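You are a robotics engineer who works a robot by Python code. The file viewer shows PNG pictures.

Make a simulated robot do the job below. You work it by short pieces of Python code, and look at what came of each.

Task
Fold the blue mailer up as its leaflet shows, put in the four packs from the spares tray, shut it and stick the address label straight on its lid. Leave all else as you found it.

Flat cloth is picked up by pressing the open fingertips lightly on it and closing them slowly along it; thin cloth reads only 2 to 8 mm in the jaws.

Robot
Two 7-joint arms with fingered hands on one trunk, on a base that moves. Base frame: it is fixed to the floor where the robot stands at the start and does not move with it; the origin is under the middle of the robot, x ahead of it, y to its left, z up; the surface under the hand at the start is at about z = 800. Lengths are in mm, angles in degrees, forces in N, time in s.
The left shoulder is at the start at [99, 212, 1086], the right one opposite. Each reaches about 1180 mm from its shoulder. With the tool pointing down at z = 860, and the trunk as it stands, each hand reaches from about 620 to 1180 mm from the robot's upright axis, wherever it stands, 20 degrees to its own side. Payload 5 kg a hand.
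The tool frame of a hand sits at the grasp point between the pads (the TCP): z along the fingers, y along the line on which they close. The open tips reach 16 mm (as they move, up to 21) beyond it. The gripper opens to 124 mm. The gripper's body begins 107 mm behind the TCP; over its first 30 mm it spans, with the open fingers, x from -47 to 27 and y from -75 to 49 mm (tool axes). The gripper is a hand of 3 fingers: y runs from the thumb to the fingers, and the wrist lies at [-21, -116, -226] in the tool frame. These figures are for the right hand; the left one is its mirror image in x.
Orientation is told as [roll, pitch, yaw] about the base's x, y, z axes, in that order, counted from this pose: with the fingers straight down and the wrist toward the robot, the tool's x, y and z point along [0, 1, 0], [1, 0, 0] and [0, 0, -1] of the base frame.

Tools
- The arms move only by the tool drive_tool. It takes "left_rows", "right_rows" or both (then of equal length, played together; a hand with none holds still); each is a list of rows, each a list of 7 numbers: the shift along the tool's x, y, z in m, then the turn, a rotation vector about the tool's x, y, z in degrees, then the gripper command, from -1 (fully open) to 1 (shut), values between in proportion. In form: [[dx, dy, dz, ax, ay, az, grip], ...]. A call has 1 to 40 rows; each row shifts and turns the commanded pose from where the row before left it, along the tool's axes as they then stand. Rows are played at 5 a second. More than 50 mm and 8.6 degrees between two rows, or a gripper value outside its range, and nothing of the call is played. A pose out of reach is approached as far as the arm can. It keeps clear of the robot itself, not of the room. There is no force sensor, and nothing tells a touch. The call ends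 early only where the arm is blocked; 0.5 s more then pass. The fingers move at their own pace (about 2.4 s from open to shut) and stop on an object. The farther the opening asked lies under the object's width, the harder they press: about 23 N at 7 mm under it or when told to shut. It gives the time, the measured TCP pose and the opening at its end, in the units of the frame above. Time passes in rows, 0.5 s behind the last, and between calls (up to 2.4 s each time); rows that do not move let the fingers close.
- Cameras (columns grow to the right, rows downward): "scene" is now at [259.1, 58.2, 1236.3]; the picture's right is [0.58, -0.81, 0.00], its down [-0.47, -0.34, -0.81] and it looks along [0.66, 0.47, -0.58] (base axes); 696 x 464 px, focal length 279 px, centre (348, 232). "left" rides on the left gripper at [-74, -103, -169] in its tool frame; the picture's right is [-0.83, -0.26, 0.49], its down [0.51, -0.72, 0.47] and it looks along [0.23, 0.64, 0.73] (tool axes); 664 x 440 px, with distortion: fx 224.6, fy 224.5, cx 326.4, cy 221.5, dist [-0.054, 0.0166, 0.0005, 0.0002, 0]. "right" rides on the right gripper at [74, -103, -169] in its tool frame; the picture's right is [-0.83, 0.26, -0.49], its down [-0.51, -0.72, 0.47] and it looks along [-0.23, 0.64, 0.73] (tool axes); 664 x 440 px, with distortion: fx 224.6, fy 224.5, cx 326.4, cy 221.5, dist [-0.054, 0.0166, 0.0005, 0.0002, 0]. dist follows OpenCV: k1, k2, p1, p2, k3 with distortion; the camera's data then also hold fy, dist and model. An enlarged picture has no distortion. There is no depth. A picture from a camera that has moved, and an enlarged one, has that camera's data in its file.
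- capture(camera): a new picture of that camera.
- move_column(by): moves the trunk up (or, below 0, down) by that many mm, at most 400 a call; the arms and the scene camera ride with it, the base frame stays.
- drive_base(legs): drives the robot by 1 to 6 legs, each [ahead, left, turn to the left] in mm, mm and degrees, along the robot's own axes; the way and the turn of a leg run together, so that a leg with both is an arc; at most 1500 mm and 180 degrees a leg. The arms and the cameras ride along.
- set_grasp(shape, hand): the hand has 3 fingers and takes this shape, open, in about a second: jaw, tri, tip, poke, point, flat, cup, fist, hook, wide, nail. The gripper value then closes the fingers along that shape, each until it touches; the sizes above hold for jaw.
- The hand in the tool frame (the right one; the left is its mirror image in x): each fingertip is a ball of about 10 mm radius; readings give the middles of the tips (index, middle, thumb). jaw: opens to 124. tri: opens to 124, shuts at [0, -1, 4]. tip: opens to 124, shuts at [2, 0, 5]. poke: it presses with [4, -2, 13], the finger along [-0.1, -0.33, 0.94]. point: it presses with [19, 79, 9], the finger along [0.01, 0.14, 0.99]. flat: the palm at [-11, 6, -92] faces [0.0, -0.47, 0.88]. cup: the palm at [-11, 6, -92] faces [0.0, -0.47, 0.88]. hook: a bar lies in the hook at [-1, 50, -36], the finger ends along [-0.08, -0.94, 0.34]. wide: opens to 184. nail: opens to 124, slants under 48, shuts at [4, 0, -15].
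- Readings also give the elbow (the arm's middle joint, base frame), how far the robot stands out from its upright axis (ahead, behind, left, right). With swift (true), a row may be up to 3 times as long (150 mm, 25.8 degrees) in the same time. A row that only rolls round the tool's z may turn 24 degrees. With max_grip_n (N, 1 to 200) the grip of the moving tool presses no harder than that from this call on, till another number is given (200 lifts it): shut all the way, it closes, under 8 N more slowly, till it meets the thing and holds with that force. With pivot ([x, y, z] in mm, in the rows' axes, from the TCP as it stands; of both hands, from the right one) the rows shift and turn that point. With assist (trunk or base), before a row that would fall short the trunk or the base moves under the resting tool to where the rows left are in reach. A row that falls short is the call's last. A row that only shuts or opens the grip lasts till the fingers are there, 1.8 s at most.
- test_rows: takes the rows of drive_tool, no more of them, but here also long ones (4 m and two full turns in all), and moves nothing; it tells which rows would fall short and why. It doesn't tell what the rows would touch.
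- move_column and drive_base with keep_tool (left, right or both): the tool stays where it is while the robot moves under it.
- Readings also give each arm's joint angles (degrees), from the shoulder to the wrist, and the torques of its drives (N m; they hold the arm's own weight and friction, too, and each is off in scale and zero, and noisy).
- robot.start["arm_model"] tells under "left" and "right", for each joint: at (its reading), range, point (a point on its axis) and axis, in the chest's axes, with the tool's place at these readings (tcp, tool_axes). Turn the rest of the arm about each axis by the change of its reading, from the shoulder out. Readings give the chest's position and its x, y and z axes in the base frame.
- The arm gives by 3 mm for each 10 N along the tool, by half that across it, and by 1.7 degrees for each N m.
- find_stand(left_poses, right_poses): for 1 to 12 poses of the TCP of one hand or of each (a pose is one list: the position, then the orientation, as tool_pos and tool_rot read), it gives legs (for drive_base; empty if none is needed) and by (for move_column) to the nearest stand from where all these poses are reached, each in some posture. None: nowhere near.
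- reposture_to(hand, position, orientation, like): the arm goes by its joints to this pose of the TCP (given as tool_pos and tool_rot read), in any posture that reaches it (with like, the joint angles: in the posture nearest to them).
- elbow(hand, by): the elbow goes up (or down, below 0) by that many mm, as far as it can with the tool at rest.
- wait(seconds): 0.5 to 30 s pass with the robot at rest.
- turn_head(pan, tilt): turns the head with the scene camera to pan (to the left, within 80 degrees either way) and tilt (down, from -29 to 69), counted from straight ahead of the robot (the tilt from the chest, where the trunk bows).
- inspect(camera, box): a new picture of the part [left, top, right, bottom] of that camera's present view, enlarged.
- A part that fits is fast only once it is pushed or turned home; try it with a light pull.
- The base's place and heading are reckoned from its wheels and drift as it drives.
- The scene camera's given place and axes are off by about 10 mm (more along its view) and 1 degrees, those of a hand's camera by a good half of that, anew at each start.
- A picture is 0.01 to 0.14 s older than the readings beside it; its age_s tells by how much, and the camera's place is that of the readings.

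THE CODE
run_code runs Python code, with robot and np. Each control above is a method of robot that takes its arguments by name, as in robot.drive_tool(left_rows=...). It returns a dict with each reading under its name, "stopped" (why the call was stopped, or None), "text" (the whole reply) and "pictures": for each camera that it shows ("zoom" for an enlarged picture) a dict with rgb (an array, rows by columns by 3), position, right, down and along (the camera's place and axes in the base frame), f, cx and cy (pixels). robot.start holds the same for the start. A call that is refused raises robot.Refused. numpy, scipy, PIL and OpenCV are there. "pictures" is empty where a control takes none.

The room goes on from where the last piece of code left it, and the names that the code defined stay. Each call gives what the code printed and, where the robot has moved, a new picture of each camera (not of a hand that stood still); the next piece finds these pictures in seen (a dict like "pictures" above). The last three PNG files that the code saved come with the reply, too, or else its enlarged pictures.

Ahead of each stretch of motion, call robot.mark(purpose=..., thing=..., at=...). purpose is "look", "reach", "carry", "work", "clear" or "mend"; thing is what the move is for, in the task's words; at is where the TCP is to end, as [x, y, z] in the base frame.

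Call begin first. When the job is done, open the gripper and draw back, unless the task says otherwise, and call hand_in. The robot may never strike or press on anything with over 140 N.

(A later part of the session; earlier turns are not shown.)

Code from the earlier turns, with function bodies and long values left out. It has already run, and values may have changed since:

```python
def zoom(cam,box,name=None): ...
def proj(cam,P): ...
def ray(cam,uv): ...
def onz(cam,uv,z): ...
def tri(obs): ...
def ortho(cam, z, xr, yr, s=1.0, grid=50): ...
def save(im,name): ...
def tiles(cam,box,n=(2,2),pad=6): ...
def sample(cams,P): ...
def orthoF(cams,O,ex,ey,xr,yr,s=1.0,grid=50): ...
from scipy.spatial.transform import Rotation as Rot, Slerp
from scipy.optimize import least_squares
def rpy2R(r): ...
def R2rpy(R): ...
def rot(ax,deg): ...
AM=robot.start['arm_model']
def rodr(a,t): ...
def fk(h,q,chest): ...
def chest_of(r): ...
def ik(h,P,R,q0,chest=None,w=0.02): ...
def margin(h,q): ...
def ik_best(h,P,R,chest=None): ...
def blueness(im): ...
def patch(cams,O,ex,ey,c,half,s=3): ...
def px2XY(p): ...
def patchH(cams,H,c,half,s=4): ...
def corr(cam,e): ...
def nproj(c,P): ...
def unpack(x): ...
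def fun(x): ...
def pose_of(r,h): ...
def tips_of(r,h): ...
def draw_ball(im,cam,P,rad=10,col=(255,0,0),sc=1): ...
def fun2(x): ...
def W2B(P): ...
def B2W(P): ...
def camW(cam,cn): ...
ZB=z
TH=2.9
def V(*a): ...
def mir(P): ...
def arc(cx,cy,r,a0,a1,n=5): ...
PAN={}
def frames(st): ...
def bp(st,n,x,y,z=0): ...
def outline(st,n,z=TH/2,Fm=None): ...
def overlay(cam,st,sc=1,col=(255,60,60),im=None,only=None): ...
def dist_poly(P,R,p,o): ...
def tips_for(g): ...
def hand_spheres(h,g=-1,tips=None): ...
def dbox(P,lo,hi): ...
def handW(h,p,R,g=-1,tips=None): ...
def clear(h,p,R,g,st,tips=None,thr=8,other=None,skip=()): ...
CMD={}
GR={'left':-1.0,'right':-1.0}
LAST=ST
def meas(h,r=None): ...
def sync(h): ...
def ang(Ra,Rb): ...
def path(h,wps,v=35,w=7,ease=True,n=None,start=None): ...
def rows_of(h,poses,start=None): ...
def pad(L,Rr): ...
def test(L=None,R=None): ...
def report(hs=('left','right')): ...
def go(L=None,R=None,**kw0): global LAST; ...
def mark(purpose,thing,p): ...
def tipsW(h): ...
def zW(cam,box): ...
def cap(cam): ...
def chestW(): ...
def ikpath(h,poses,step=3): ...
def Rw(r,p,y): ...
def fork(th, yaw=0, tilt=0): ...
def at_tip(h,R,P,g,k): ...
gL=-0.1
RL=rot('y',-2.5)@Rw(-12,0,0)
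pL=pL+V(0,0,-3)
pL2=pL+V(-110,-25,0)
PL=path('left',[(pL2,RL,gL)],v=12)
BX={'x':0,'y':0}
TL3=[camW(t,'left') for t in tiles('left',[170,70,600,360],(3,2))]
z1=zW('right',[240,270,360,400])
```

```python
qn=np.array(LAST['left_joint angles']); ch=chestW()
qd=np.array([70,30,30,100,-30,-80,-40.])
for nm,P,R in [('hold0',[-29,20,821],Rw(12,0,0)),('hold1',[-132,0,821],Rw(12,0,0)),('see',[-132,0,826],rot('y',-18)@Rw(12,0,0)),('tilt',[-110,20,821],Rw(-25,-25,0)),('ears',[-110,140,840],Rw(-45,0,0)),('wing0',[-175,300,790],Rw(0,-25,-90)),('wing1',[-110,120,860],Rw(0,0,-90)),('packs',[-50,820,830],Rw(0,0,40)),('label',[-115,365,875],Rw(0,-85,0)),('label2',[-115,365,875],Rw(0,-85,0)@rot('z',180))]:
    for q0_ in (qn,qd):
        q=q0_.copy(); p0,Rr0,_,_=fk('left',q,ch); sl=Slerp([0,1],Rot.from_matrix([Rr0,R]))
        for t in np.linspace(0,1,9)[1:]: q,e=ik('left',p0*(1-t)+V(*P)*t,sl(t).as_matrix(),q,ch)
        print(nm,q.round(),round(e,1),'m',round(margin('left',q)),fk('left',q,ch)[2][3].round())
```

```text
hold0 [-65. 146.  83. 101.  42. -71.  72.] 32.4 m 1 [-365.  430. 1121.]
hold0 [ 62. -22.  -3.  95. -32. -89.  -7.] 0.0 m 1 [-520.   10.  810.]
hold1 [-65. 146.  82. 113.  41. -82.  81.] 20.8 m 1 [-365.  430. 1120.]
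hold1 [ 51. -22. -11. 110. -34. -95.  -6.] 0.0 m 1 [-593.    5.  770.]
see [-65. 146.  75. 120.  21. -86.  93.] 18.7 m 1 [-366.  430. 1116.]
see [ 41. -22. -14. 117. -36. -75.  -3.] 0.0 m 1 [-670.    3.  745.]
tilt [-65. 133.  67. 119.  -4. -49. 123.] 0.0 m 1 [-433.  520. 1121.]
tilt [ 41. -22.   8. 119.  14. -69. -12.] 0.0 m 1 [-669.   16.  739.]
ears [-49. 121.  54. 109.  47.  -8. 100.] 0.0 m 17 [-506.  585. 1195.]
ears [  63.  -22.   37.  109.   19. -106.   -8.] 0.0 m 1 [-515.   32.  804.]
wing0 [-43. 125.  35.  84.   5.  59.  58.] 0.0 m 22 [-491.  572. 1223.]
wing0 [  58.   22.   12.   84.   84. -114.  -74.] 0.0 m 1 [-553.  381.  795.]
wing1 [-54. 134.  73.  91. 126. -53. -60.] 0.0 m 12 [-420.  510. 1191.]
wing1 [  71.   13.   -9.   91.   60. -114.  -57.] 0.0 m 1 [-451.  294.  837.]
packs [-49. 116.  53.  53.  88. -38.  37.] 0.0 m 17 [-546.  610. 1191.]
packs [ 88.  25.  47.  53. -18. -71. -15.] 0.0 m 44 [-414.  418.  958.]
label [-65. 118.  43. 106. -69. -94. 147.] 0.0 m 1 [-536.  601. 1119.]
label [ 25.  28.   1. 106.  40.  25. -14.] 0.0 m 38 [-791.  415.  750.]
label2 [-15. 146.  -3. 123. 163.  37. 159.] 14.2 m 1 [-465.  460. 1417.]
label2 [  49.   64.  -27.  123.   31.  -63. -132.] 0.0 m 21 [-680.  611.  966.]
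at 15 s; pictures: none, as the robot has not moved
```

```python
def ik_el(h,P,R,seed,ch=None):
    s=np.array(seed,float)
    if h=='left': s=s*np.array([1,1,-1,1,-1,1,-1])
    return ik(h,np.array(P,float),R,s,ch or chestW(),w=0.05)
for Pa,Pb in [((-200,60,950),(-80,40,930)),((-260,150,950),(-80,40,930)),((-330,300,1000),(-80,40,930))]:
    qa=qn.copy()
    p0,Rr0=meas('left')
    for t in np.linspace(0,1,9)[1:]: qa,e=ik('left',p0*(1-t)+V(*Pa)*t,RL,qa,ch)
    for seed in ([75,35,-35,100,30,-85,40],[70,55,-50,100,40,-70,20]):
        qb,e2=ik_el('left',Pb,Rw(10,0,0),seed)
        print(qa.round(),qb.round(),round(e,1),round(e2,1))
        for t in np.linspace(0,1,7):
            p,R,pts,_=fk('left',qa*(1-t)+qb*t,ch); print('  ',p.round(),'wr',pts[5].round(),'el',pts[3].round())
```

```text
[-35. 131.  61. 130.  52. -58.  99.] [  66.  -22.   -4.  107.  -31. -104.  -11.] 0.0 0.0
   [-200.   60.  950.] wr [-325.  128. 1161.] el [-459.  529. 1293.]
   [-131.  384. 1051.] wr [-321.  342. 1215.] el [-644.  643. 1258.]
   [-211.  635. 1041.] wr [-380.  507. 1183.] el [-787.  665. 1110.]
   [-288.  711.  902.] wr [-407.  559. 1068.] el [-820.  590.  913.]
   [-255.  593.  757.] wr [-345.  473.  963.] el [-737.  433.  761.]
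   [-143.  337.  751.] wr [-235.  273.  979.] el [-598.  225.  730.]
   [-80.  40. 930.] wr [-196.   22. 1156.] el [-495.   10.  829.]
[-35. 131.  61. 130.  52. -58.  99.] [  66.  -22.   -4.  107.  -31. -104.  -11.] 0.0 0.0
   [-200.   60.  950.] wr [-325.  128. 1161.] el [-459.  529. 1293.]
   [-131.  384. 1051.] wr [-321.  342. 1215.] el [-644.  643. 1258.]
   [-211.  635. 1041.] wr [-380.  507. 1183.] el [-787.  665. 1110.]
   [-288.  711.  902.] wr [-407.  559. 1068.] el [-820.  590.  913.]
   [-255.  593.  757.] wr [-345.  473.  963.] el [-737.  433.  761.]
   [-143.  337.  751.] wr [-235.  273.  979.] el [-598.  225.  730.]
   [-80.  40. 930.] wr [-196.   22. 1156.] el [-495.   10.  829.]
[-31. 115.  57. 139.  52. -57.  91.] [  66.  -22.   -4.  107.  -31. -104.  -11.] 0.0 0.0
   [-260.  150.  950.] wr [-385.  218. 1161.] el [-564.  610. 1264.]
   [-205.  409. 1012.] wr [-390.  380. 1184.] el [-728.  667. 1188.]
   [-252.  600.  983.] wr [-424.  495. 1138.] el [-827.  646. 1032.]
   [-287.  646.  863.] wr [-419.  518. 1039.] el [-823.  549.  858.]
   [-238.  532.  754.] wr [-344.  431.  963.] el [-726.  393.  741.]
   [-136.  305.  765.] wr [-237.  250.  992.] el [-591.  202.  731.]
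   [-80.  40. 930.] wr [-196.   22. 1156.] el [-495.   10.  829.]
[-31. 115.  57. 139.  52. -57.  91.] [  66.  -22.   -4.  107.  -31. -104.  -11.] 0.0 0.0
   [-260.  150.  950.] wr [-385.  218. 1161.] el [-564.  610. 1264.]
   [-205.  409. 1012.] wr [-390.  380. 1184.] el [-728.  667. 1188.]
   [-252.  600.  983.] wr [-424.  495. 1138.] el [-827.  646. 1032.]
   [-287.  646.  863.] wr [-419.  518. 1039.] el [-823.  549.  858.]
   [-238.  532.  754.] wr [-344.  431.  963.] el [-726.  393.  741.]
   [-136.  305.  765.] wr [-237.  250.  992.] el [-592.  202.  731.]
   [-80.  40. 930.] wr [-196.   22. 1156.] el [-495.   10.  829.]
[-22.  85.  61. 142.  70. -63.  56.] [  66.  -22.   -4.  107.  -31. -104.  -11.] 0.0 0.0
   [-330.  300. 1000.] wr [-455.  368. 1211.] el [-775.  669. 1155.]
   [-311.  475.  981.] wr [-476.  471. 1175.] el [-860.  642. 1035.]
   [-321.  573.  902.] wr [-479.  522. 1094.] el [-872.  568.  894.]
   [-298.  559.  795.] wr [-433.  499. 1002.] el [-811.  456.  775.]
   [-222.  438.  733.] wr [-337.  395.  956.] el [-700.  315.  716.]
   [-128.  249.  776.] wr [-234.  225. 1006.] el [-580.  161.  737.]
   [-80.  40. 930.] wr [-196.   22. 1156.] el [-495.   10.  829.]
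[-22.  85.  61. 142.  70. -63.  56.] [  66.  -22.   -4.  107.  -31. -104.  -11.] 0.0 0.0
   [-330.  300. 1000.] wr [-455.  368. 1211.] el [-775.  669. 1155.]
   [-311.  475.  981.] wr [-476.  471. 1175.] el [-860.  642. 1035.]
   [-321.  573.  902.] wr [-479.  522. 1094.] el [-872.  568.  894.]
   [-298.  559.  795.] wr [-433.  499. 1002.] el [-811.  456.  775.]
   [-222.  438.  733.] wr [-337.  395.  956.] el [-700.  315.  716.]
   [-128.  249.  776.] wr [-234.  225. 1006.] el [-580.  161.  737.]
   [-80.  40. 930.] wr [-196.   22. 1156.] el [-495.   10.  829.]
at 15 s; pictures: none, as the robot has not moved
```

```python
import itertools
qr=np.array([80,26,-36,112,26,-101,42.]); I=(np.zeros(3),np.eye(3))
pr,Rr_,ptr,_=fk('right',qr,I)
res=[]
for sg in itertools.product([1,-1],repeat=7):
    pl,Rl_,ptl,_=fk('left',qr*sg,I); res.append((np.linalg.norm(pl-pr*[1,-1,1])+np.linalg.norm(ptl[3]-ptr[3]*[1,-1,1]),sg))
print(sorted(res)[:3])
print(AM['left']['range'],AM['right']['range'])
for h in ('left','right'):
    p,R,pts,ax=fk(h,np.zeros(7),I); print(h,p.round(),pts.round(),ax.round(2),sep='\n')
```

```text
[(np.float64(0.20702611170772442), (1, 1, 1, 1, 1, 1, 1)), (np.float64(64.6811913251653), (1, 1, 1, 1, 1, 1, -1)), (np.float64(215.7786968209131), (1, 1, 1, 1, -1, 1, 1))]
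[[-66.0, 170.0], [-23.0, 147.0], [-147.0, 147.0], [2.0, 144.0], [-164.0, 164.0], [-115.0, 115.0], [-172.0, 172.0]] [[-66.0, 170.0], [-23.0, 147.0], [-147.0, 147.0], [2.0, 144.0], [-164.0, 164.0], [-115.0, 115.0], [-172.0, 172.0]]
left
[  -23.   190. -1170.]
[[  20.  128.    0.]
 [  20.  212.    0.]
 [  20.  212. -144.]
 [  56.  212. -478.]
 [  20.  212. -620.]
 [  20.  212. -920.]
 [  20.  212. -975.]]
[[ 0. -1.  0.]
 [ 1.  0.  0.]
 [-0. -0.  1.]
 [ 0. -1. -0.]
 [-0. -0.  1.]
 [-0. -1. -0.]
 [ 0. -0.  1.]]
right
[  -23.  -190. -1170.]
[[  20. -128.    0.]
 [  20. -212.    0.]
 [  20. -212. -143.]
 [  56. -212. -478.]
 [  20. -212. -620.]
 [  20. -212. -920.]
 [  20. -212. -975.]]
[[ 0. -1.  0.]
 [-1.  0. -0.]
 [ 0. -0. -1.]
 [ 0. -1.  0.]
 [ 0. -0. -1.]
 [ 0. -1.  0.]
 [ 0.  0. -1.]]
at 15 s; pictures: none, as the robot has not moved
```

```python
BX={'x':-6.8,'y':-2,'yaw':0.6}
TLh=np.array([[-8.5, 43.7, 4.7], [15.7, 43.7, 5.5], [-0.1, -44.5, 3.9]])
RL=rot('y',-12)@Rw(-18,0,0)
pt=bp(BX,'base',-62,-26); pt[2]=816.2
pL=pt-RL@TLh[2]; print(pL,pL+TLh@RL.T)
p0=CMD['left'][0]
PL=path('left',[(p0+V(5,0,16),None,gL),(pL+V(-10,4,18),RL,gL),(pL+V(0,0,-3.5),RL,gL)],v=18)
PL2=path('left',[(pL+V(-30,-6,-3.5),RL,gL)],v=8,start=PL[-1])
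ikpath('left',PL+PL2); test(PL+PL2)
```

```text
[-25.76 -27.35 829.05] [[ 17.37 -36.88 836.33]
 [ 19.08 -14.12 828.27]
 [-68.52 -28.65 816.2 ]]
0 [-48. 142.  60. 116.  40. -53. 105.] e 0.0 m 5 elb [-385.  461. 1224.]
3 [-49. 143.  62. 112.  38. -50. 105.] e 0.0 m 4 elb [-380.  455. 1222.]
6 [-52. 145.  64. 107.  31. -47. 108.] e 0.0 m 2 elb [-370.  442. 1201.]
9 [-57. 146.  67. 103.  29. -46. 107.] e 0.0 m 1 elb [-363.  432. 1171.]
12 [-57. 145.  67. 105.  28. -48. 108.] e 0.0 m 2 elb [-365.  435. 1169.]
15 [-57. 145.  67. 107.  27. -50. 109.] e 0.0 m 2 elb [-367.  438. 1168.]
every row is in reach
left fingertips at the last pose, as now bent (base frame): [[713.0, 116.0, 829.0], [711.0, 138.0, 823.0], [626.0, 105.0, 810.0]]
at 15 s; pictures: scene
```

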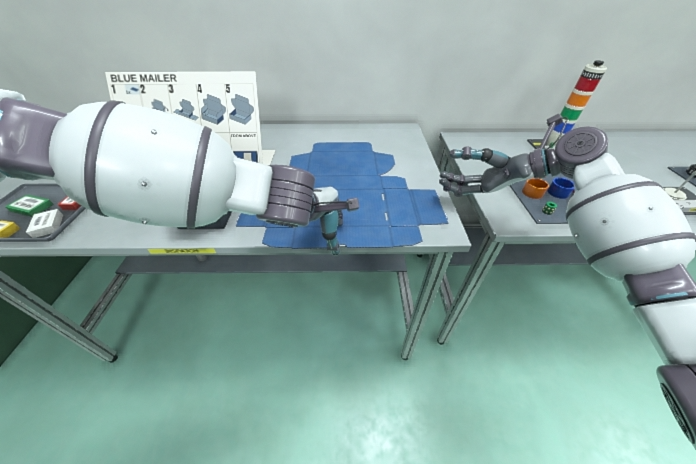

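```python
mark('mend','blue mailer',PL[-1][0])
go(PL); print(tipsW('left'))
mark('work','blue mailer',PL2[-1][0])
go(PL2); print(tipsW('left'))
BX={'x':-36.8,'y':-8,'yaw':0.6}
save(overlay(zW('left',[130,80,664,440]),BX),'b.png')
```

```text
t 17.1
left W [-27.5 -26.5 827.7] err [-1.8  0.9  2.2] aerr 0.8 open 68.2 tips [[-8.5, 43.7, 4.7], [15.2, 44.1, 5.1], [-1.3, -45.3, 4.0]] 
   q [-54.9, 146.8, 64.6, 102.6, 30.0, -45.2, 108.4] tq [44.73, 2.02, 13.75, 1.24, -0.52, 0.15, 0.03] elb [-361.  427. 1187.]
[[ 15.69 -35.94 834.36]
 [ 17.55 -13.51 826.92]
 [-71.32 -28.99 815.56]]
t 18.8
left W [-55.  -34.8 826.8] err [ 0.7 -1.5  1.3] aerr 0.4 open 68.1 tips [[-8.5, 43.7, 4.7], [15.2, 44.1, 5.1], [-0.7, -44.4, 3.9]] 
   q [-55.4, 146.0, 64.9, 106.8, 27.4, -48.7, 110.8] tq [44.18, 3.02, 14.66, 2.8, 0.07, 0.52, -0.04] elb [-364.  433. 1185.]
[[-11.82 -44.31 833.77]
 [ -9.92 -21.88 826.34]
 [-97.8  -36.75 814.45]]
at 19 s; pictures: scene, left, b.png
```

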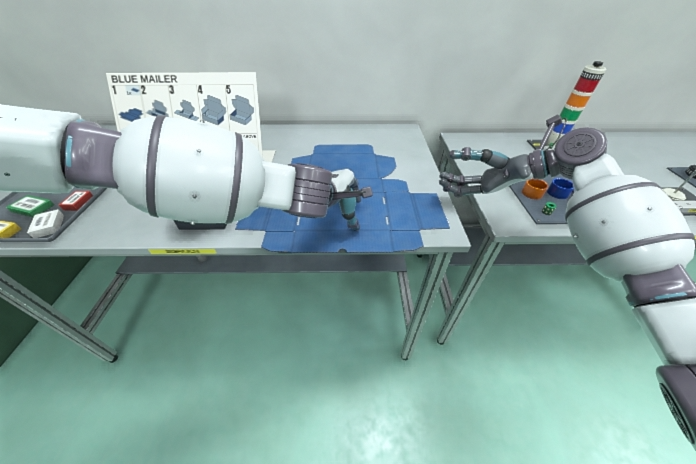

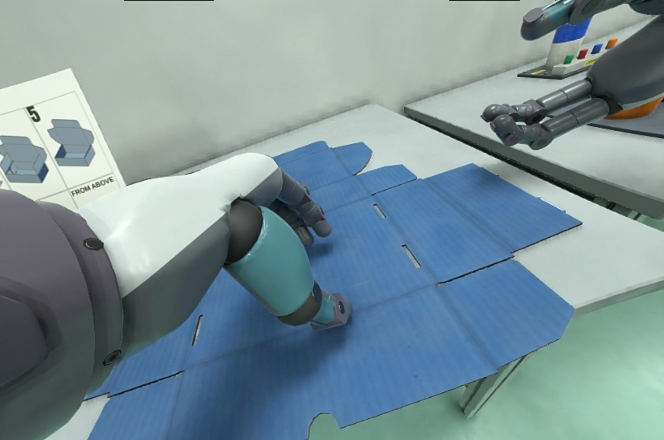

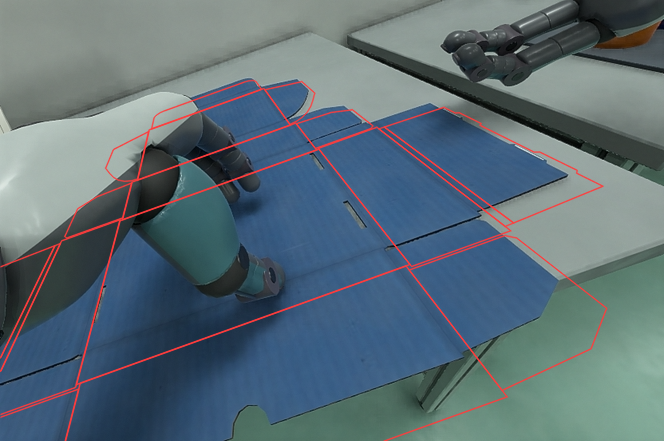

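```python
from scipy.ndimage import map_coordinates, gaussian_filter
def is_hinge(n,a,b):
    for m,(par,hp,ax,_) in PAN.items():
        if par is None: continue
        if m==n or par==n:
            k=1 if ax[0] else 0
            if abs(a[k]-hp[k])<0.2 and abs(b[k]-hp[k])<0.2: return m
    return None
EP=[]
for n in PAN:
    o=np.array(PAN[n][3])
    for a,b in zip(o,np.roll(o,-1,0)):
        Ln=np.linalg.norm(b-a)
        if Ln<8: continue
        hg=is_hinge(n,a,b); k=max(1,int(Ln/9))
        for t in (np.arange(k)+0.5)/k: EP.append((n,a+(b-a)*t,(b-a)/Ln,hg))
def edge_pts(st,cam):
    Fm=frames(st); P=np.zeros((len(EP),3)); D=P.copy(); 
    for i,(n,q,d,hg) in enumerate(EP):
        R,p=Fm[n]; c=R@V(q[0],q[1],0)+p; sgn=np.sign((cam['position']-c)@R[:,2])
        P[i]=c+R[:,2]*sgn*TH/2; D[i]=R[:,:2]@d
    return P,D,Fm
EPN=np.array([e[0] for e in EP]); EPQ=np.array([np.r_[e[1],0] for e in EP])
def visible(st,cam,P,Fm,hands=True):
    vis=np.ones(len(P),bool); C=cam['position']; d=P-C
    for n in PAN:
        R,p=Fm[n]; t=((p-C)@R[:,2])/(d@R[:,2]+1e-12); X=C+d*t[:,None]
        vis&=~((t>0)&((1-t)*np.linalg.norm(d,axis=1)>5)&(EPN!=n)&(dist_poly(X,R,p,PAN[n][3])<-TH/2+0.01))
    if hands:
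        for h in ('left','right'):
            S,r_,N=handW(h,*meas(h),tips=LAST[h+'_fingertips'])
            pts=fk(h,LAST[h+'_joint angles'],chestW())[2]
            S=np.vstack([S,np.linspace(pts[3],pts[5],8)]); r_=np.r_[r_,[50,55,60,70,75,70,55,50]]
            ok=np.linalg.norm(S-C,axis=1)>r_+25; S=S[ok]; r_=r_[ok]
            Ld=np.linalg.norm(d,axis=1); u=d/Ld[:,None]; t=np.clip((S-C)@u.T,0,Ld); dd=np.linalg.norm(C+t[...,None]*u-S[:,None],axis=-1)
            vis&=(dd>r_[:,None]+4).all(0)
    return vis
def fit(st,cams,keys,rng=(14,8,4,2.5),only=None,verbose=True):
    st=dict(st); feats=[]
    for c in cams:
        g=np.log(c['rgb'].astype(float).mean(-1)+12); feats.append((gaussian_filter(blueness(c['rgb']),0.8),gaussian_filter(g,0.8)))
    for rg in rng:
        M=[]
        for c,(bl,gr) in zip(cams,feats):
            P,D,Fm=edge_pts(st,c); vis=visible(st,c,P,Fm)
            vis&=np.array([(e[3] is None or abs(st.get(e[3],0))>25) and (only is None or e[0] in only) for e in EP])
            uv=proj(c,P); t=proj(c,P+D)-uv; t/=np.linalg.norm(t,axis=1,keepdims=True)+1e-9; nn=np.c_[-t[:,1],t[:,0]]
            sc=c['f']/((P-c['position'])@c['along']); H,W=bl.shape
            vis&=(uv[:,0]>4)&(uv[:,0]<W-4)&(uv[:,1]>4)&(uv[:,1]<H-4); idx=np.where(vis)[0]
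            if len(idx)==0: continue
            s=np.linspace(-1,1,61)[None]*rg*sc[idx,None]; Q=uv[idx,None]+s[...,None]*nn[idx,None]-0.5
            def dv(im): return np.abs(map_coordinates(im,[Q[...,1]+nn[idx,1,None],Q[...,0]+nn[idx,0,None]],order=1,mode='nearest')-map_coordinates(im,[Q[...,1]-nn[idx,1,None],Q[...,0]-nn[idx,0,None]],order=1,mode='nearest'))
            G=(dv(bl)+0.5*dv(gr))*np.exp(-0.5*np.linspace(-1,1,61)**2)[None]; k=G.argmax(1); ok=(G.max(1)>0.05)&(k>0)&(k<60)
            idx=idx[ok]; tgt=uv[idx]+s[ok,k[ok]][:,None]*nn[idx]
            zs=np.array([((P[i]-Fm[EPN[i]][1])@Fm[EPN[i]][0])[2] for i in idx])
            M.append((c,idx,tgt,nn[idx],sc[idx],zs))
        x0=np.array([st.get(k,0) for k in keys],float)
        def f(x):
            s2=dict(st); s2.update(zip(keys,x)); Fm=frames(s2); out=[]
            Rr=np.array([Fm[n][0] for n in EPN]); pp=np.array([Fm[n][1] for n in EPN])
            for c,idx,tgt,nn,sc,zs in M:
                q=EPQ[idx].copy(); q[:,2]=zs; P=np.einsum('nij,nj->ni',Rr[idx],q)+pp[idx]
                out.append(((proj(c,P)-tgt)*nn).sum(1)/sc)
            return np.r_[np.concatenate(out),0.03*(x-x0)]
        s=least_squares(f,x0,loss='cauchy',f_scale=max(0.7,rg/5)); st.update({k:round(float(v),1) for k,v in zip(keys,s.x)})
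    if verbose: print({k:st[k] for k in keys},'n',len(s.fun),'med',np.median(np.abs(s.fun)).round(2))
    return st
cl=zW('left',[130,80,664,440]); cs_=zW('scene',[225,135,485,308])
BX=fit({'x':-24,'y':-5,'yaw':0},[cl,cs_],['x','y','yaw'])
save(overlay(cl,BX),'a.png')
```

```text
{'x': -19.0, 'y': -1.7, 'yaw': 0.2} n 338 med 0.39
at 19 s; pictures: a.png
```

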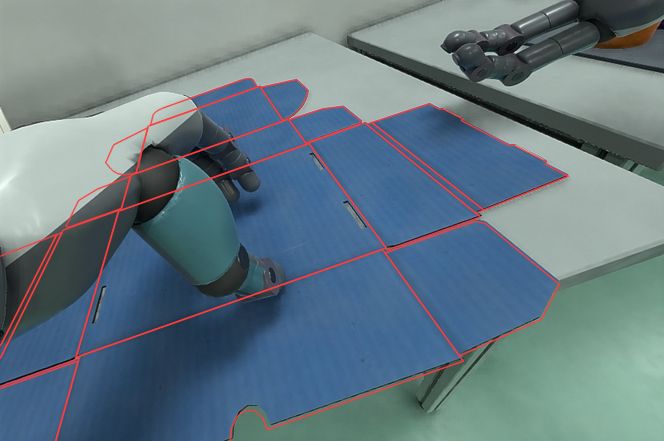

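```python
pt=bp(BX,'base',-55,-20); pt[2]=816.0
pL=pt-RL@TLh[2]; p0=CMD['left'][0]
PL=path('left',[(p0+V(2,1,9),None,gL),(pL+V(-2,0,6),RL,gL),(pL+V(0,0,-8),RL,gL)],v=10)
PL2=path('left',[(pL+V(-30,-5,-8),RL,gL)],v=7,start=PL[-1])
mark('mend','blue mailer',PL[-1][0])
go(PL); print(tipsW('left'))
mark('work','blue mailer',PL2[-1][0])
go(PL2); print(tipsW('left'))
cl=zW('left',[130,80,664,440]); cs_=zW('scene',[225,135,485,308])
BX=fit({'x':-42,'y':-5,'yaw':0},[cl,cs_],['x','y','yaw'],rng=(20,14,8,4,2.5))
save(overlay(cl,BX),'a.png')
```

```text
t 20.8
left W [-32.2 -20.1 828.8] err [-1.1  0.5  8. ] aerr 1.4 open 69.2 tips [[-8.5, 43.7, 4.7], [15.2, 44.1, 5.1], [-0.2, -45.6, 3.8]] 
   q [-54.4, 146.0, 63.9, 103.3, 30.6, -44.7, 108.2] tq [39.79, 3.15, 11.05, -0.34, -0.31, -0.09, -0.26] elb [-362.  433. 1192.]
[[ 11.06 -29.61 835.03]
 [ 12.88  -7.2  827.53]
 [-76.4  -21.4  816.92]]
t 22.5
left W [-59.3 -25.2 826. ] err [1.9 0.4 5.2] aerr 0.6 open 70.2 tips [[-8.5, 43.7, 4.7], [15.2, 44.1, 5.1], [-1.0, -44.7, 3.2]] 
   q [-56.4, 144.8, 65.3, 107.5, 26.8, -48.6, 110.3] tq [39.14, 2.7, 11.77, 3.89, 0.34, 0.4, -0.21] elb [-367.  440. 1180.]
[[ -16.06  -34.71  832.81]
 [ -14.18  -12.28  825.38]
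 [-102.55  -27.23  814.48]]
{'x': -26.5, 'y': 4.3, 'yaw': -2.2} n 340 med 0.39
at 23 s; pictures: scene, left, a.png
```

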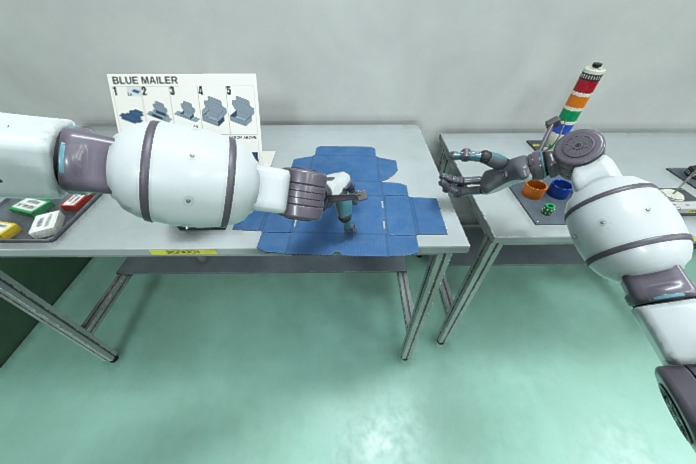

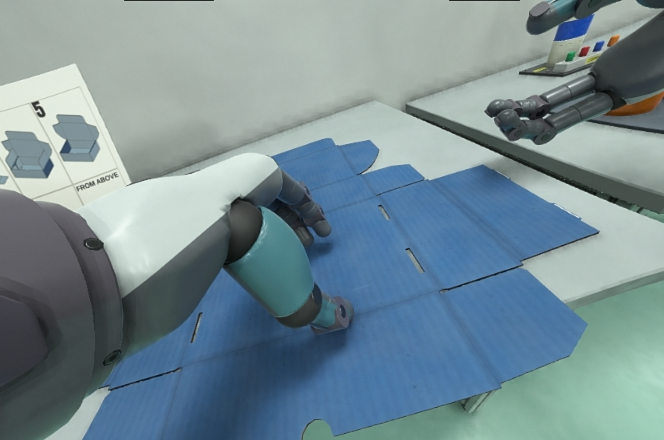

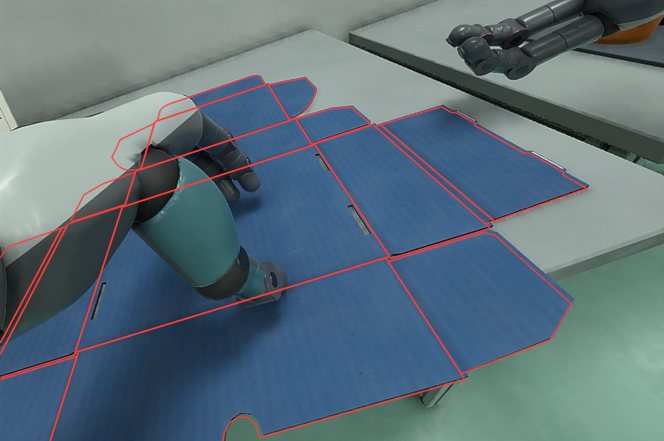

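```python
def mid(Ra,Rb,t): return Slerp([0,1],Rot.from_matrix([Ra,Rb]))(t).as_matrix()
def scan(h,poses,st,thr=10,other=None,skip=(),tips=None):
    for i,a in enumerate(poses):
        s_=st[i] if isinstance(st,list) else st
        o=None
        if other is not None:
            b=other[min(i,len(other)-1)]; o=handW('left' if h=='right' else 'right',*b)
        c=clear(h,*a,s_,thr=thr,other=o,skip=skip,tips=tips)
        if c: print(h,i,c)
def cur(h): return [(CMD[h][0],CMD[h][1],GR[h])]
Rp=rot('z',18)@Rw(0,-90,0); gp=0.4
pc=bp(BX,'F',-141.5,-72); print(pc)
pP=pc-Rp@V(0,0,4.5)
Rmid=Rw(50,-35,0)
PR=path('right',[(V(-130,-250,925),mid(CMD['right'][1],Rmid,0.75),0.1),(V(-235,-150,850),mid(Rmid,Rp,0.6),0.3),(pP-Rp[:,2]*45+V(0,0,2),Rp,gp),(pP-Rp[:,2]*20,Rp,gp)],v=35,w=7.5)
ph=V(-112,40,816+16)-RL@TLh[2]
PL=path('left',[(CMD['left'][0]+V(0,0,20),None,gL),(ph,RL,gL)],v=15)
ikpath('right',PR); scan('right',PR,BX,15,other=PL); test(PL,PR)
```

```text
[-170.66  -62.22  803.72]
0 [ 67.  37. -14.  81.  89. -77. 103.] e 0.0 m 38 elb [-518. -511.  884.]
3 [ 63.  38. -12.  87.  87. -72.  86.] e 0.0 m 43 elb [-547. -522.  872.]
6 [ 57.  40.  -9.  94.  85. -65.  69.] e 0.0 m 50 elb [-581. -532.  858.]
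9 [ 50.  41.  -5. 103.  81. -57.  54.] e 0.0 m 41 elb [-625. -541.  843.]
12 [ 40.  40.  -1. 114.  72. -46.  43.] e 0.0 m 30 elb [-685. -541.  823.]
15 [ 28.  36.   2. 124.  58. -32.  32.] e 0.0 m 20 elb [-763. -511.  788.]
18 [ 18.  31.  -3. 128.  45. -12.  17.] e 0.0 m 16 elb [-832. -477.  770.]
21 [ 15.  27. -12. 124.  32.  10.   4.] e 0.0 m 20 elb [-858. -443.  756.]
24 [ 18.  17. -19. 111.  19.  33.  -8.] e 0.0 m 33 elb [-844. -359.  721.]
26 [ 23.  14. -21. 105.  17.  36. -10.] e 0.0 m 37 elb [-810. -332.  710.]
every row is in reach
left fingertips at the last pose, as now bent (base frame): [[683.0, 186.0, 849.0], [679.0, 209.0, 842.0], [595.0, 173.0, 830.0]]
right fingertips at the last pose, as now bent (base frame): [[542.0, 59.0, 845.0], [554.0, 39.0, 845.0], [545.0, 52.0, 762.0]]
at 23 s; pictures: scene
```

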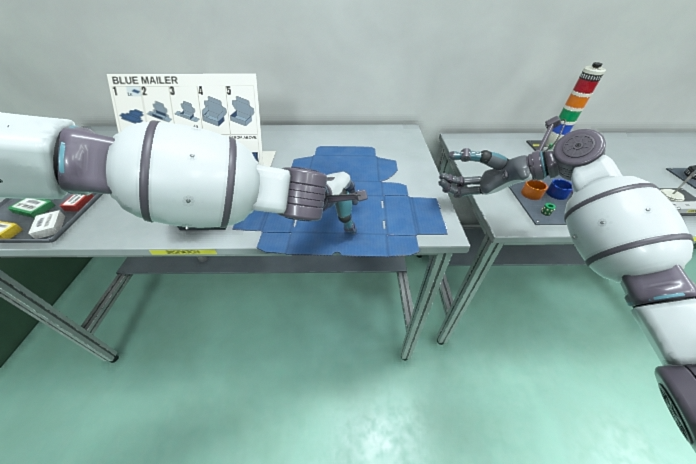

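```python
mark('reach','blue mailer',PR[-1][0])
go(PL,PR); print(tipsW('right'))
cr=zW('right',[100,60,560,400]); cl=zW('left',[130,80,664,440]); cs_=zW('scene',[225,135,485,308])
BX=fit(BX,[cl,cs_],['x','y','yaw'])
save(overlay(cr,BX),'a.png')
```

```text
t 28.9
left W [-69.4  41.3 841.7] err [-0.2  0.  -3.1] aerr 0.3 open 68.1 tips [[-8.5, 43.7, 4.7], [15.2, 44.1, 5.1], [0.5, -44.8, 2.7]] 
   q [-53.0, 136.9, 63.3, 111.9, 27.2, -45.6, 107.6] tq [49.22, 1.92, 20.08, 1.19, -1.04, 0.45, 0.31] elb [-407.  499. 1198.]
right W [-194.2  -70.5  804.5] err [-0.3 -0.7  0.8] aerr 0.2 open 36.2 tips [[8.8, 27.4, 4.6], [-15.4, 29.3, 5.5], [0.1, -29.3, 4.1]] 
   q [22.9, 13.2, -20.7, 105.1, 16.7, 35.3, -9.3] tq [18.92, 1.76, 2.9, 23.8, 0.22, 1.68, -0.02] elb [-811. -332.  705.]
[[-192.58  -60.8   831.93]
 [-184.25  -83.55  833.76]
 [-190.34  -69.03  775.21]]
{'x': -36.6, 'y': 6.6, 'yaw': -2.7} n 359 med 0.37
at 29 s; pictures: scene, right, left, a.png
```

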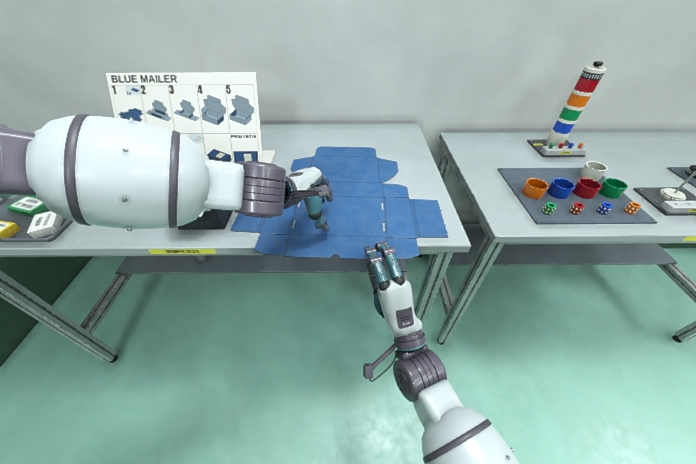

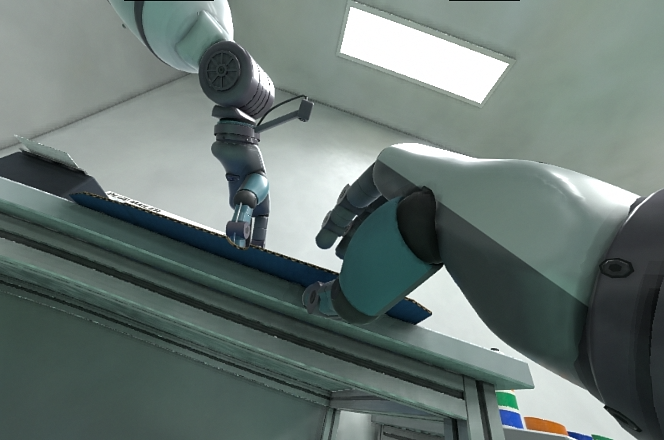

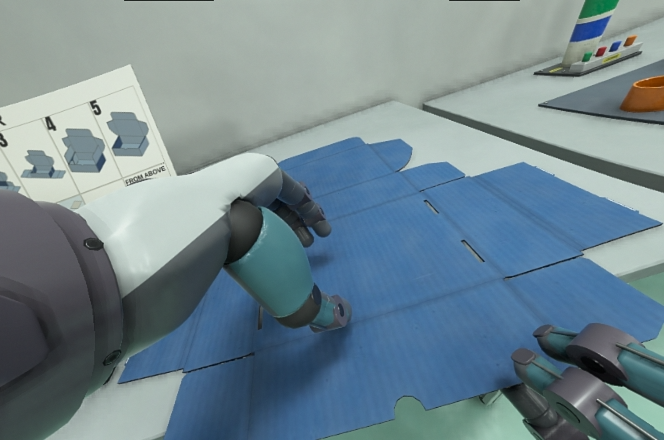

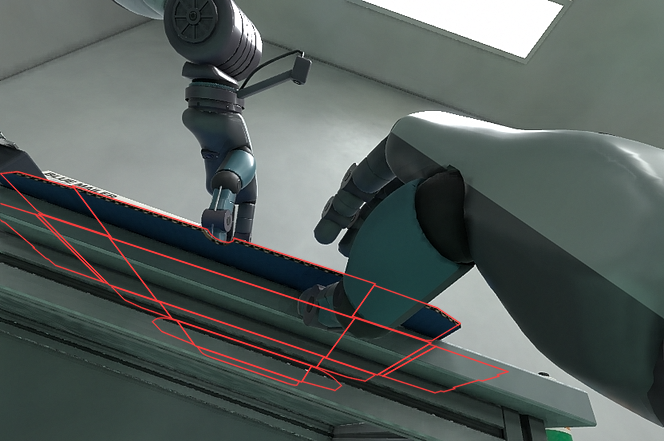

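```python
pc=bp(BX,'F',-136,-72); pP=pc-Rp@V(0,0,4.5); print(pc)
mark('reach','blue mailer',pP)
go(R=path('right',[(pP,Rp,0.6)],v=8)+[(pP,Rp,1.0)],max_grip_n=12)
B2={'x':-118,'y':-25,'yaw':0}
def carry(p,R,s1,s2,n='base'):
    R1,p1=frames(s1)[n]; R2,p2=frames(s2)[n]; D=R2@R1.T
    return D@(p-p1)+p2,D@R
p2,R2=carry(pP,Rp,BX,B2)
if LAST['right_opening']<8:
    mark('work','blue mailer',p2)
    go(R=path('right',[(p2,R2,1.0)],v=16))
cr=zW('right',[100,60,560,400]); cl=zW('left',[130,80,664,440]); cs_=zW('scene',[225,155,485,328])
BX=fit(B2,[cl,cs_],['x','y','yaw'])
save(overlay(cl,BX),'a.png')
```

```text
[-175.84  -58.91  803.72]
t 31.9
right W [-179.7  -61.7  805. ] err [ 0.4 -1.4  1.3] aerr 0.1 open 2.2 tips [[7.7, 7.9, 3.9], [-15.8, 7.8, 3.5], [0.3, -11.7, 3.2]] 
   q [24.7, 12.2, -21.2, 103.2, 16.4, 35.1, -9.4] tq [20.35, 3.94, 2.23, 22.17, -0.02, 1.76, -0.25] elb [-796. -322.  706.]
t 33.9
right W [-257.7  -98.3  805.4] err [0.6 0.3 1.7] aerr 0.3 open 2.5 tips [[7.7, 7.9, 3.9], [-15.8, 7.8, 3.5], [0.3, -11.7, 3.2]] 
   q [15.7, 18.7, -19.7, 111.2, 17.0, 37.4, -6.7] tq [12.17, 3.78, 4.95, 23.41, -0.22, 2.05, -0.31] elb [-866. -376.  725.]
{'x': -116.5, 'y': -26.6, 'yaw': -0.9} n 293 med 0.32
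at 34 s; pictures: scene, right, a.png
```

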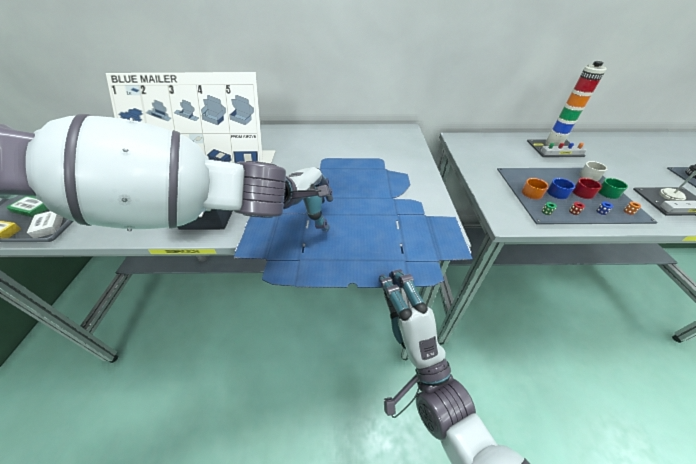

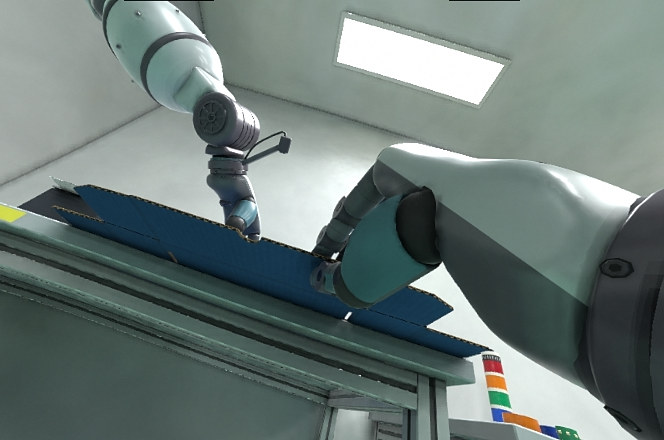

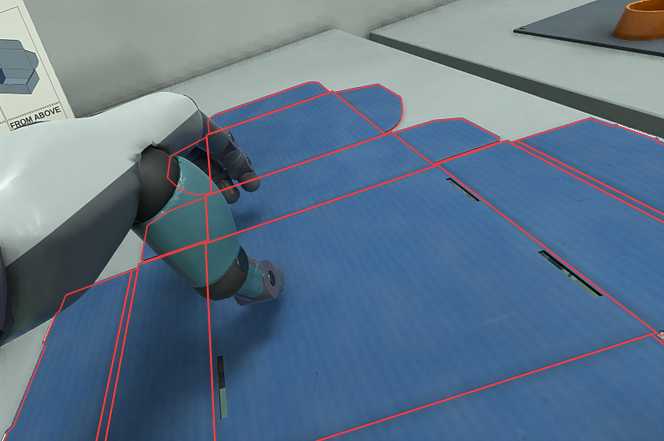

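```python
def tips_for(g):
    t=(g+1)/2
    return np.array([[8.5,71.5-62*t,4.7],[-15.8,72-62*t,5.2],[0,-72+61*t,2+min(2,5*t)]])
ph=V(-112,40,816-4)-RL@TLh[2]
def fw_pose(th,g,phi=None,r=57):
    s=dict(BX); s['F']=th
    phi=th*85/115 if phi is None else phi
    R=rot('z',BX['yaw'])@rot('y',phi)@Rp
    c=bp(s,'F',-78.7-r,-72,-12.5)
    return (c-R@tips_for(g)[2],R,g),s
ths=np.r_[2,6,12,np.arange(20,112,8),113,115]; gs=np.interp(np.arange(len(ths)),[0,4],[0.8,0.3])
PP=[fw_pose(t,g) for t,g in zip(ths,gs)]; PR=[a for a,b in PP]
PL=path('left',[(ph+V(0,0,4),RL,gL),(ph,RL,gL)],v=8)
ikpath('right',PR); scan('right',PR,[b for a,b in PP],12,other=PL[-1:]); scan('left',PL[-1:],PP[-1][1],15); test(R=PR)
```

```text
0 [ 14.  15. -18. 113.  17.  34. -10.] e 0.0 m 31 elb [-880. -350.  722.]
3 [ 12.  11. -13. 124.  20.  11. -11.] e 0.0 m 20 elb [-902. -314.  720.]
6 [ 15.  -0.  -7. 134.  18. -23.  -9.] e 0.0 m 10 elb [-878. -226.  707.]
9 [ 26.  -8.  -4. 136.  11. -55.  -2.] e 0.0 m 8 elb [-788. -169.  701.]
12 [ 39. -10.  -2. 132.   6. -81.   4.] e 0.0 m 12 elb [-677. -150.  714.]
15 [ 50. -11.   0. 124.   4. -98.   7.] e 0.0 m 12 elb [-595. -146.  740.]
16 [ 51. -11.   1. 123.   4. -99.   8.] e 0.0 m 12 elb [-589. -146.  743.]
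right 0 ['thb-F:-0.4']
right 1 ['thb-F:-0.6']
right 2 ['thb-F:-0.6']
right 3 ['thb-F:-0.6']
right 4 ['thb-F:-0.5']
right 5 ['thbtip-F:0.0']
right 6 ['thbtip-F:0.0']
right 7 ['thbtip-F:0.1']
right 8 ['thbtip-F:0.1']
right 9 ['thbtip-F:0.0']
right 10 ['thbtip-F:0.1']
right 11 ['thbtip-F:0.1']
right 12 ['thbtip-F:0.0']
right 13 ['thbtip-F:0.0']
right 14 ['thbtip-F:0.0']
right 15 ['thbtip-F:0.1']
right 16 ['thbtip-F:0.0']
left 0 ['thbtip-table:-1.4', 'thbtip-base:-4.3', 'midtip-B:9.2']
every row is in reach
right fingertips at the last pose, as now bent (base frame): [[596.0, 41.0, 867.0], [601.0, 18.0, 860.0], [579.0, 29.0, 864.0]]
at 34 s; pictures: scene
```

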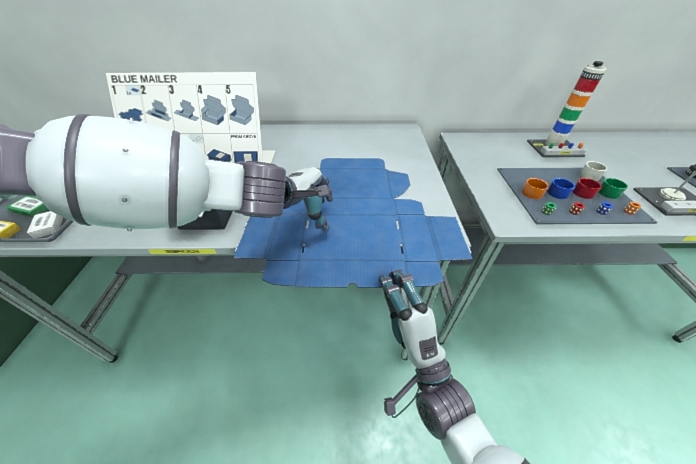

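```python
def fw_pose(th,g,r=57):
    s=dict(BX); s['F']=th
    phi=th*85/115
    R=rot('z',BX['yaw'])@rot('y',phi)@rot('z',12*th/115)@Rp
    c=bp(s,'F',-78.7-r,-72,-12.5)
    return (c-R@tips_for(g)[2],R,g),s
PP=[fw_pose(t,g) for t,g in zip(ths,gs)]; PR=[a for a,b in PP]
mark('work','blue mailer',ph); go(L=PL)
mark('work','front wall of the blue mailer',PR[-1][0]); go(R=PR)
print(tipsW('right'),tipsW('left'))
cl=zW('left',[130,80,664,440]); cs_=zW('scene',[225,155,485,328]); cr=zW('right',[0,60,500,440])
BX['F']=113
BX=fit(BX,[cl,cs_,cr],['x','y','yaw','F'])
save(overlay(cs_,BX),'a.png');save(overlay(cr,BX),'b.png')
```

```text
t 35.4
left W [-70.2  42.1 828.5] err [-0.9  0.8  3.7] aerr 0.8 open 68.0 tips [[-8.5, 43.7, 4.7], [15.2, 44.1, 5.1], [0.3, -43.7, 4.2]] 
   q [-54.0, 137.2, 63.0, 111.0, 26.7, -44.7, 107.8] tq [40.33, 3.43, 13.28, 1.0, -0.29, 0.23, -0.12] elb [-403.  493. 1190.]
t 39.4
right W [-153.9 -100.1  869.5] err [-2.2 -0.   2.6] aerr 0.3 open 43.1 tips [[8.7, 32.0, 5.3], [-16.5, 30.6, 4.9], [0.8, -34.8, 3.7]] 
   q [49.8, 12.2, -8.2, 122.6, 28.8, -87.7, 33.5] tq [38.12, 5.26, 4.4, 15.66, -0.13, 2.64, -0.15] elb [-595. -329.  742.]
[[-121.86  -90.34  871.9 ]
 [-122.55 -112.4   859.65]
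 [-188.32  -97.03  863.78]] [[ -26.18   32.48  835.21]
 [ -24.27   54.91  827.78]
 [-112.76   42.74  816.85]]
{'x': -107.0, 'y': -26.7, 'yaw': 2.2, 'F': 105.0} n 212 med 1.0
at 39 s; pictures: scene, right, left, a.png, b.png
```

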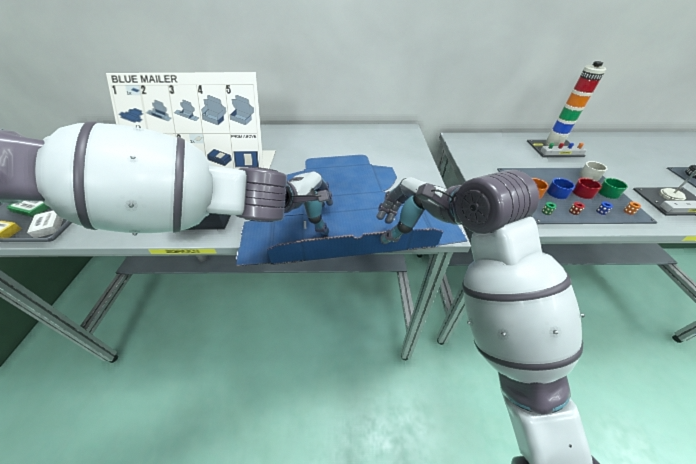

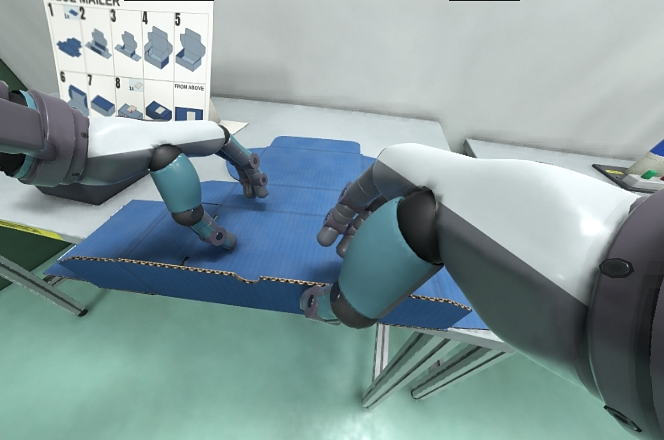

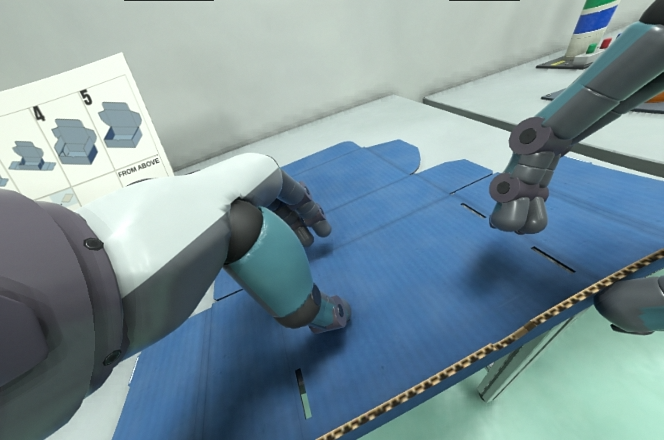

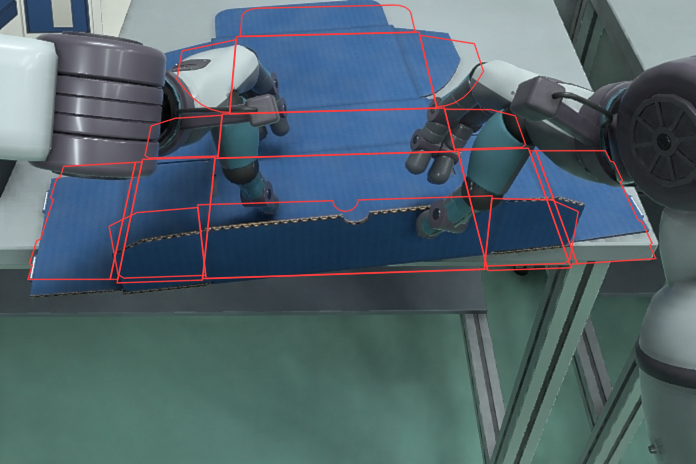

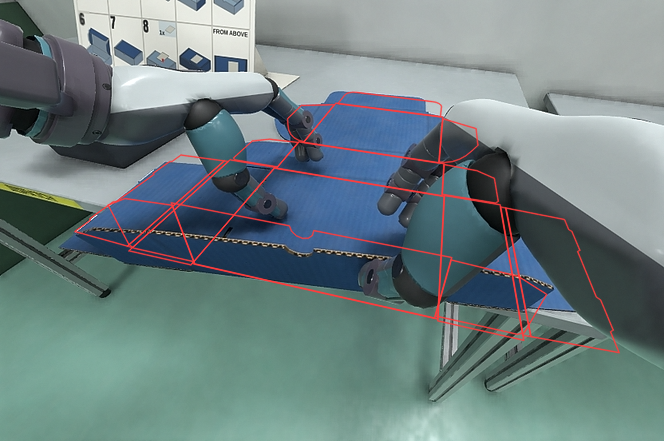

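```python
BX=fit({'x':-108,'y':-26,'yaw':6,'F':90},[cl,cs_,cr],['x','y','yaw','F'],rng=(16,12,8,4,2.5))
BX=fit(BX,[cl,cs_,cr],['x','y','yaw','F','eFL','eFR','roll','pit','dz','B'],rng=(4,2.5,2))
save(overlay(cs_,BX),'a.png');save(overlay(cr,BX),'b.png')
```

```text
{'x': -101.6, 'y': -25.1, 'yaw': 7.7, 'F': 85.0} n 526 med 0.58
{'x': -100.5, 'y': -25.1, 'yaw': 7.7, 'F': 84.8, 'eFL': -1.2, 'eFR': -0.4, 'roll': -0.0, 'pit': 0.1, 'dz': -1.1, 'B': 0.1} n 531 med 0.41
at 39 s; pictures: a.png, b.png
```

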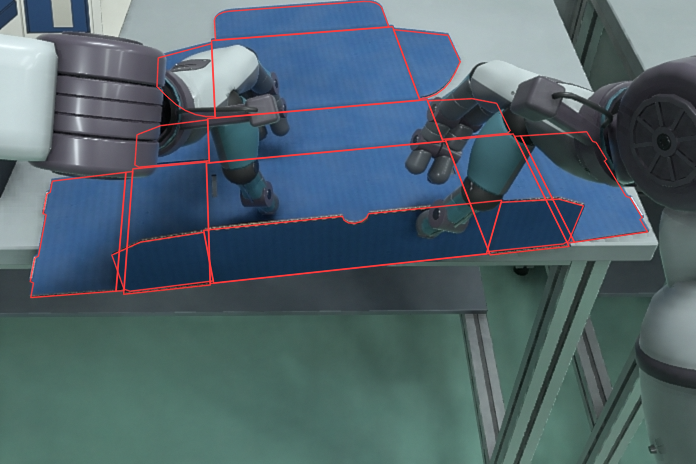

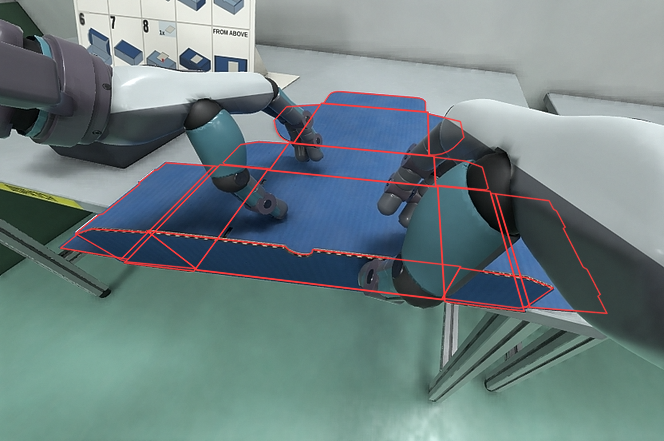

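```python
BX={'x':-101,'y':-25.1,'yaw':7.7,'F':85}
B2={'x':-119,'y':-25,'yaw':0,'F':85}
Rr0=CMD['right'][1]
pc=bp(BX,'F',-78.7-56,-66); 
Rq=rot('z',7.7)@rot('y',85)@rot('z',8)@Rp   # square to the wall
print(ang(Rr0,Rq), R2rpy(Rr0),R2rpy(Rq),pc,CMD['right'][0])
pq=pc-Rq@V(0,-1.5,4)
gH=-0.62; TH_=tips_for(gH)*[-1,1,1]
RH=rot('y',-14)@Rw(0,0,-90)
def level(R,T,i,j,dz=0):
    # tilt R about the horizontal normal of the line between tips i and j so that tip i is dz above tip j
    d=R@(T[i]-T[j]); a=np.cross(d,[0,0,1]); return rot(a,np.degrees(np.arcsin((dz-d[2])/np.linalg.norm(d))))@R
RH=level(RH,TH_,2,0,1.0)
pt=bp(B2,'base',-6,104); pt[2]=816
pH=pt-RH@TH_[2]; print(pH+TH_@RH.T)
PL=path('left',[(CMD['left'][0]+V(0,0,14),None,gL),((CMD['left'][0]+pH)/2+V(0,5,32),mid(RL,RH,0.5),-0.4),(pH+V(0,0,16),RH,gH)],v=20,w=7.5)
ikpath('left',PL,2); test(PL)
p2,R2=carry(pq,Rq,BX,B2)
scan('left',PL,B2,12,other=[(p2,R2,1.0)])
q=np.array(LAST['right_joint angles']); print(ik('right',p2,R2,q,chestW()))
s=dict(B2); s['F']=122; p3,R3=carry(p2,R2,B2,s,'F'); print(ik('right',p3,R3,q,chestW()))
```

```text
9.161542552427163 [30.  -5.  -0.9] [26.  -5.   7.7] [-174.98 -101.7   859.51] [-151.67 -100.06  866.93]
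[[-132.83  -41.18  815.  ]
 [-109.12  -41.56  820.37]
 [-125.     79.    816.  ]]
0 [-54. 137.  63. 111.  26. -45. 108.] e 0.0 m 10 elb [-408.  495. 1189.]
2 [-49. 136.  60. 112.  28. -38.  99.] e 0.0 m 11 elb [-412.  498. 1215.]
4 [-44. 138.  54. 111.  30. -28.  89.] e 0.0 m 9 elb [-413.  493. 1247.]
6 [-38. 141.  46. 109.  30. -17.  80.] e 0.0 m 6 elb [-408.  474. 1287.]
8 [-33. 145.  38. 108.  29.  -6.  75.] e 0.0 m 2 elb [-400.  445. 1326.]
10 [-42. 140.  52. 106.  94. -15.  -9.] e 0.1 m 7 elb [-406.  479. 1265.]
12 [-48. 139.  61. 104. 105. -25. -35.] e 0.0 m 8 elb [-402.  484. 1229.]
14 [-50. 139.  64. 103. 109. -30. -46.] e 0.0 m 8 elb [-397.  478. 1217.]
every row is in reach
left fingertips at the last pose, as now bent (base frame): [[592.0, 106.0, 828.0], [614.0, 112.0, 834.0], [580.0, 195.0, 830.0]]
left 0 ['thbtip-table:7.1', 'thbtip-base:4.2']
(array([ 46.4 ,  13.21, -10.77, 129.09,  25.23, -90.76,  34.56]), np.float64(0.0012207940638680693))
(array([  65.82,   15.48,  -16.37,  104.07,   45.83, -114.  ,   49.97]), np.float64(0.009006493083652974))
at 39 s; pictures: scene
```

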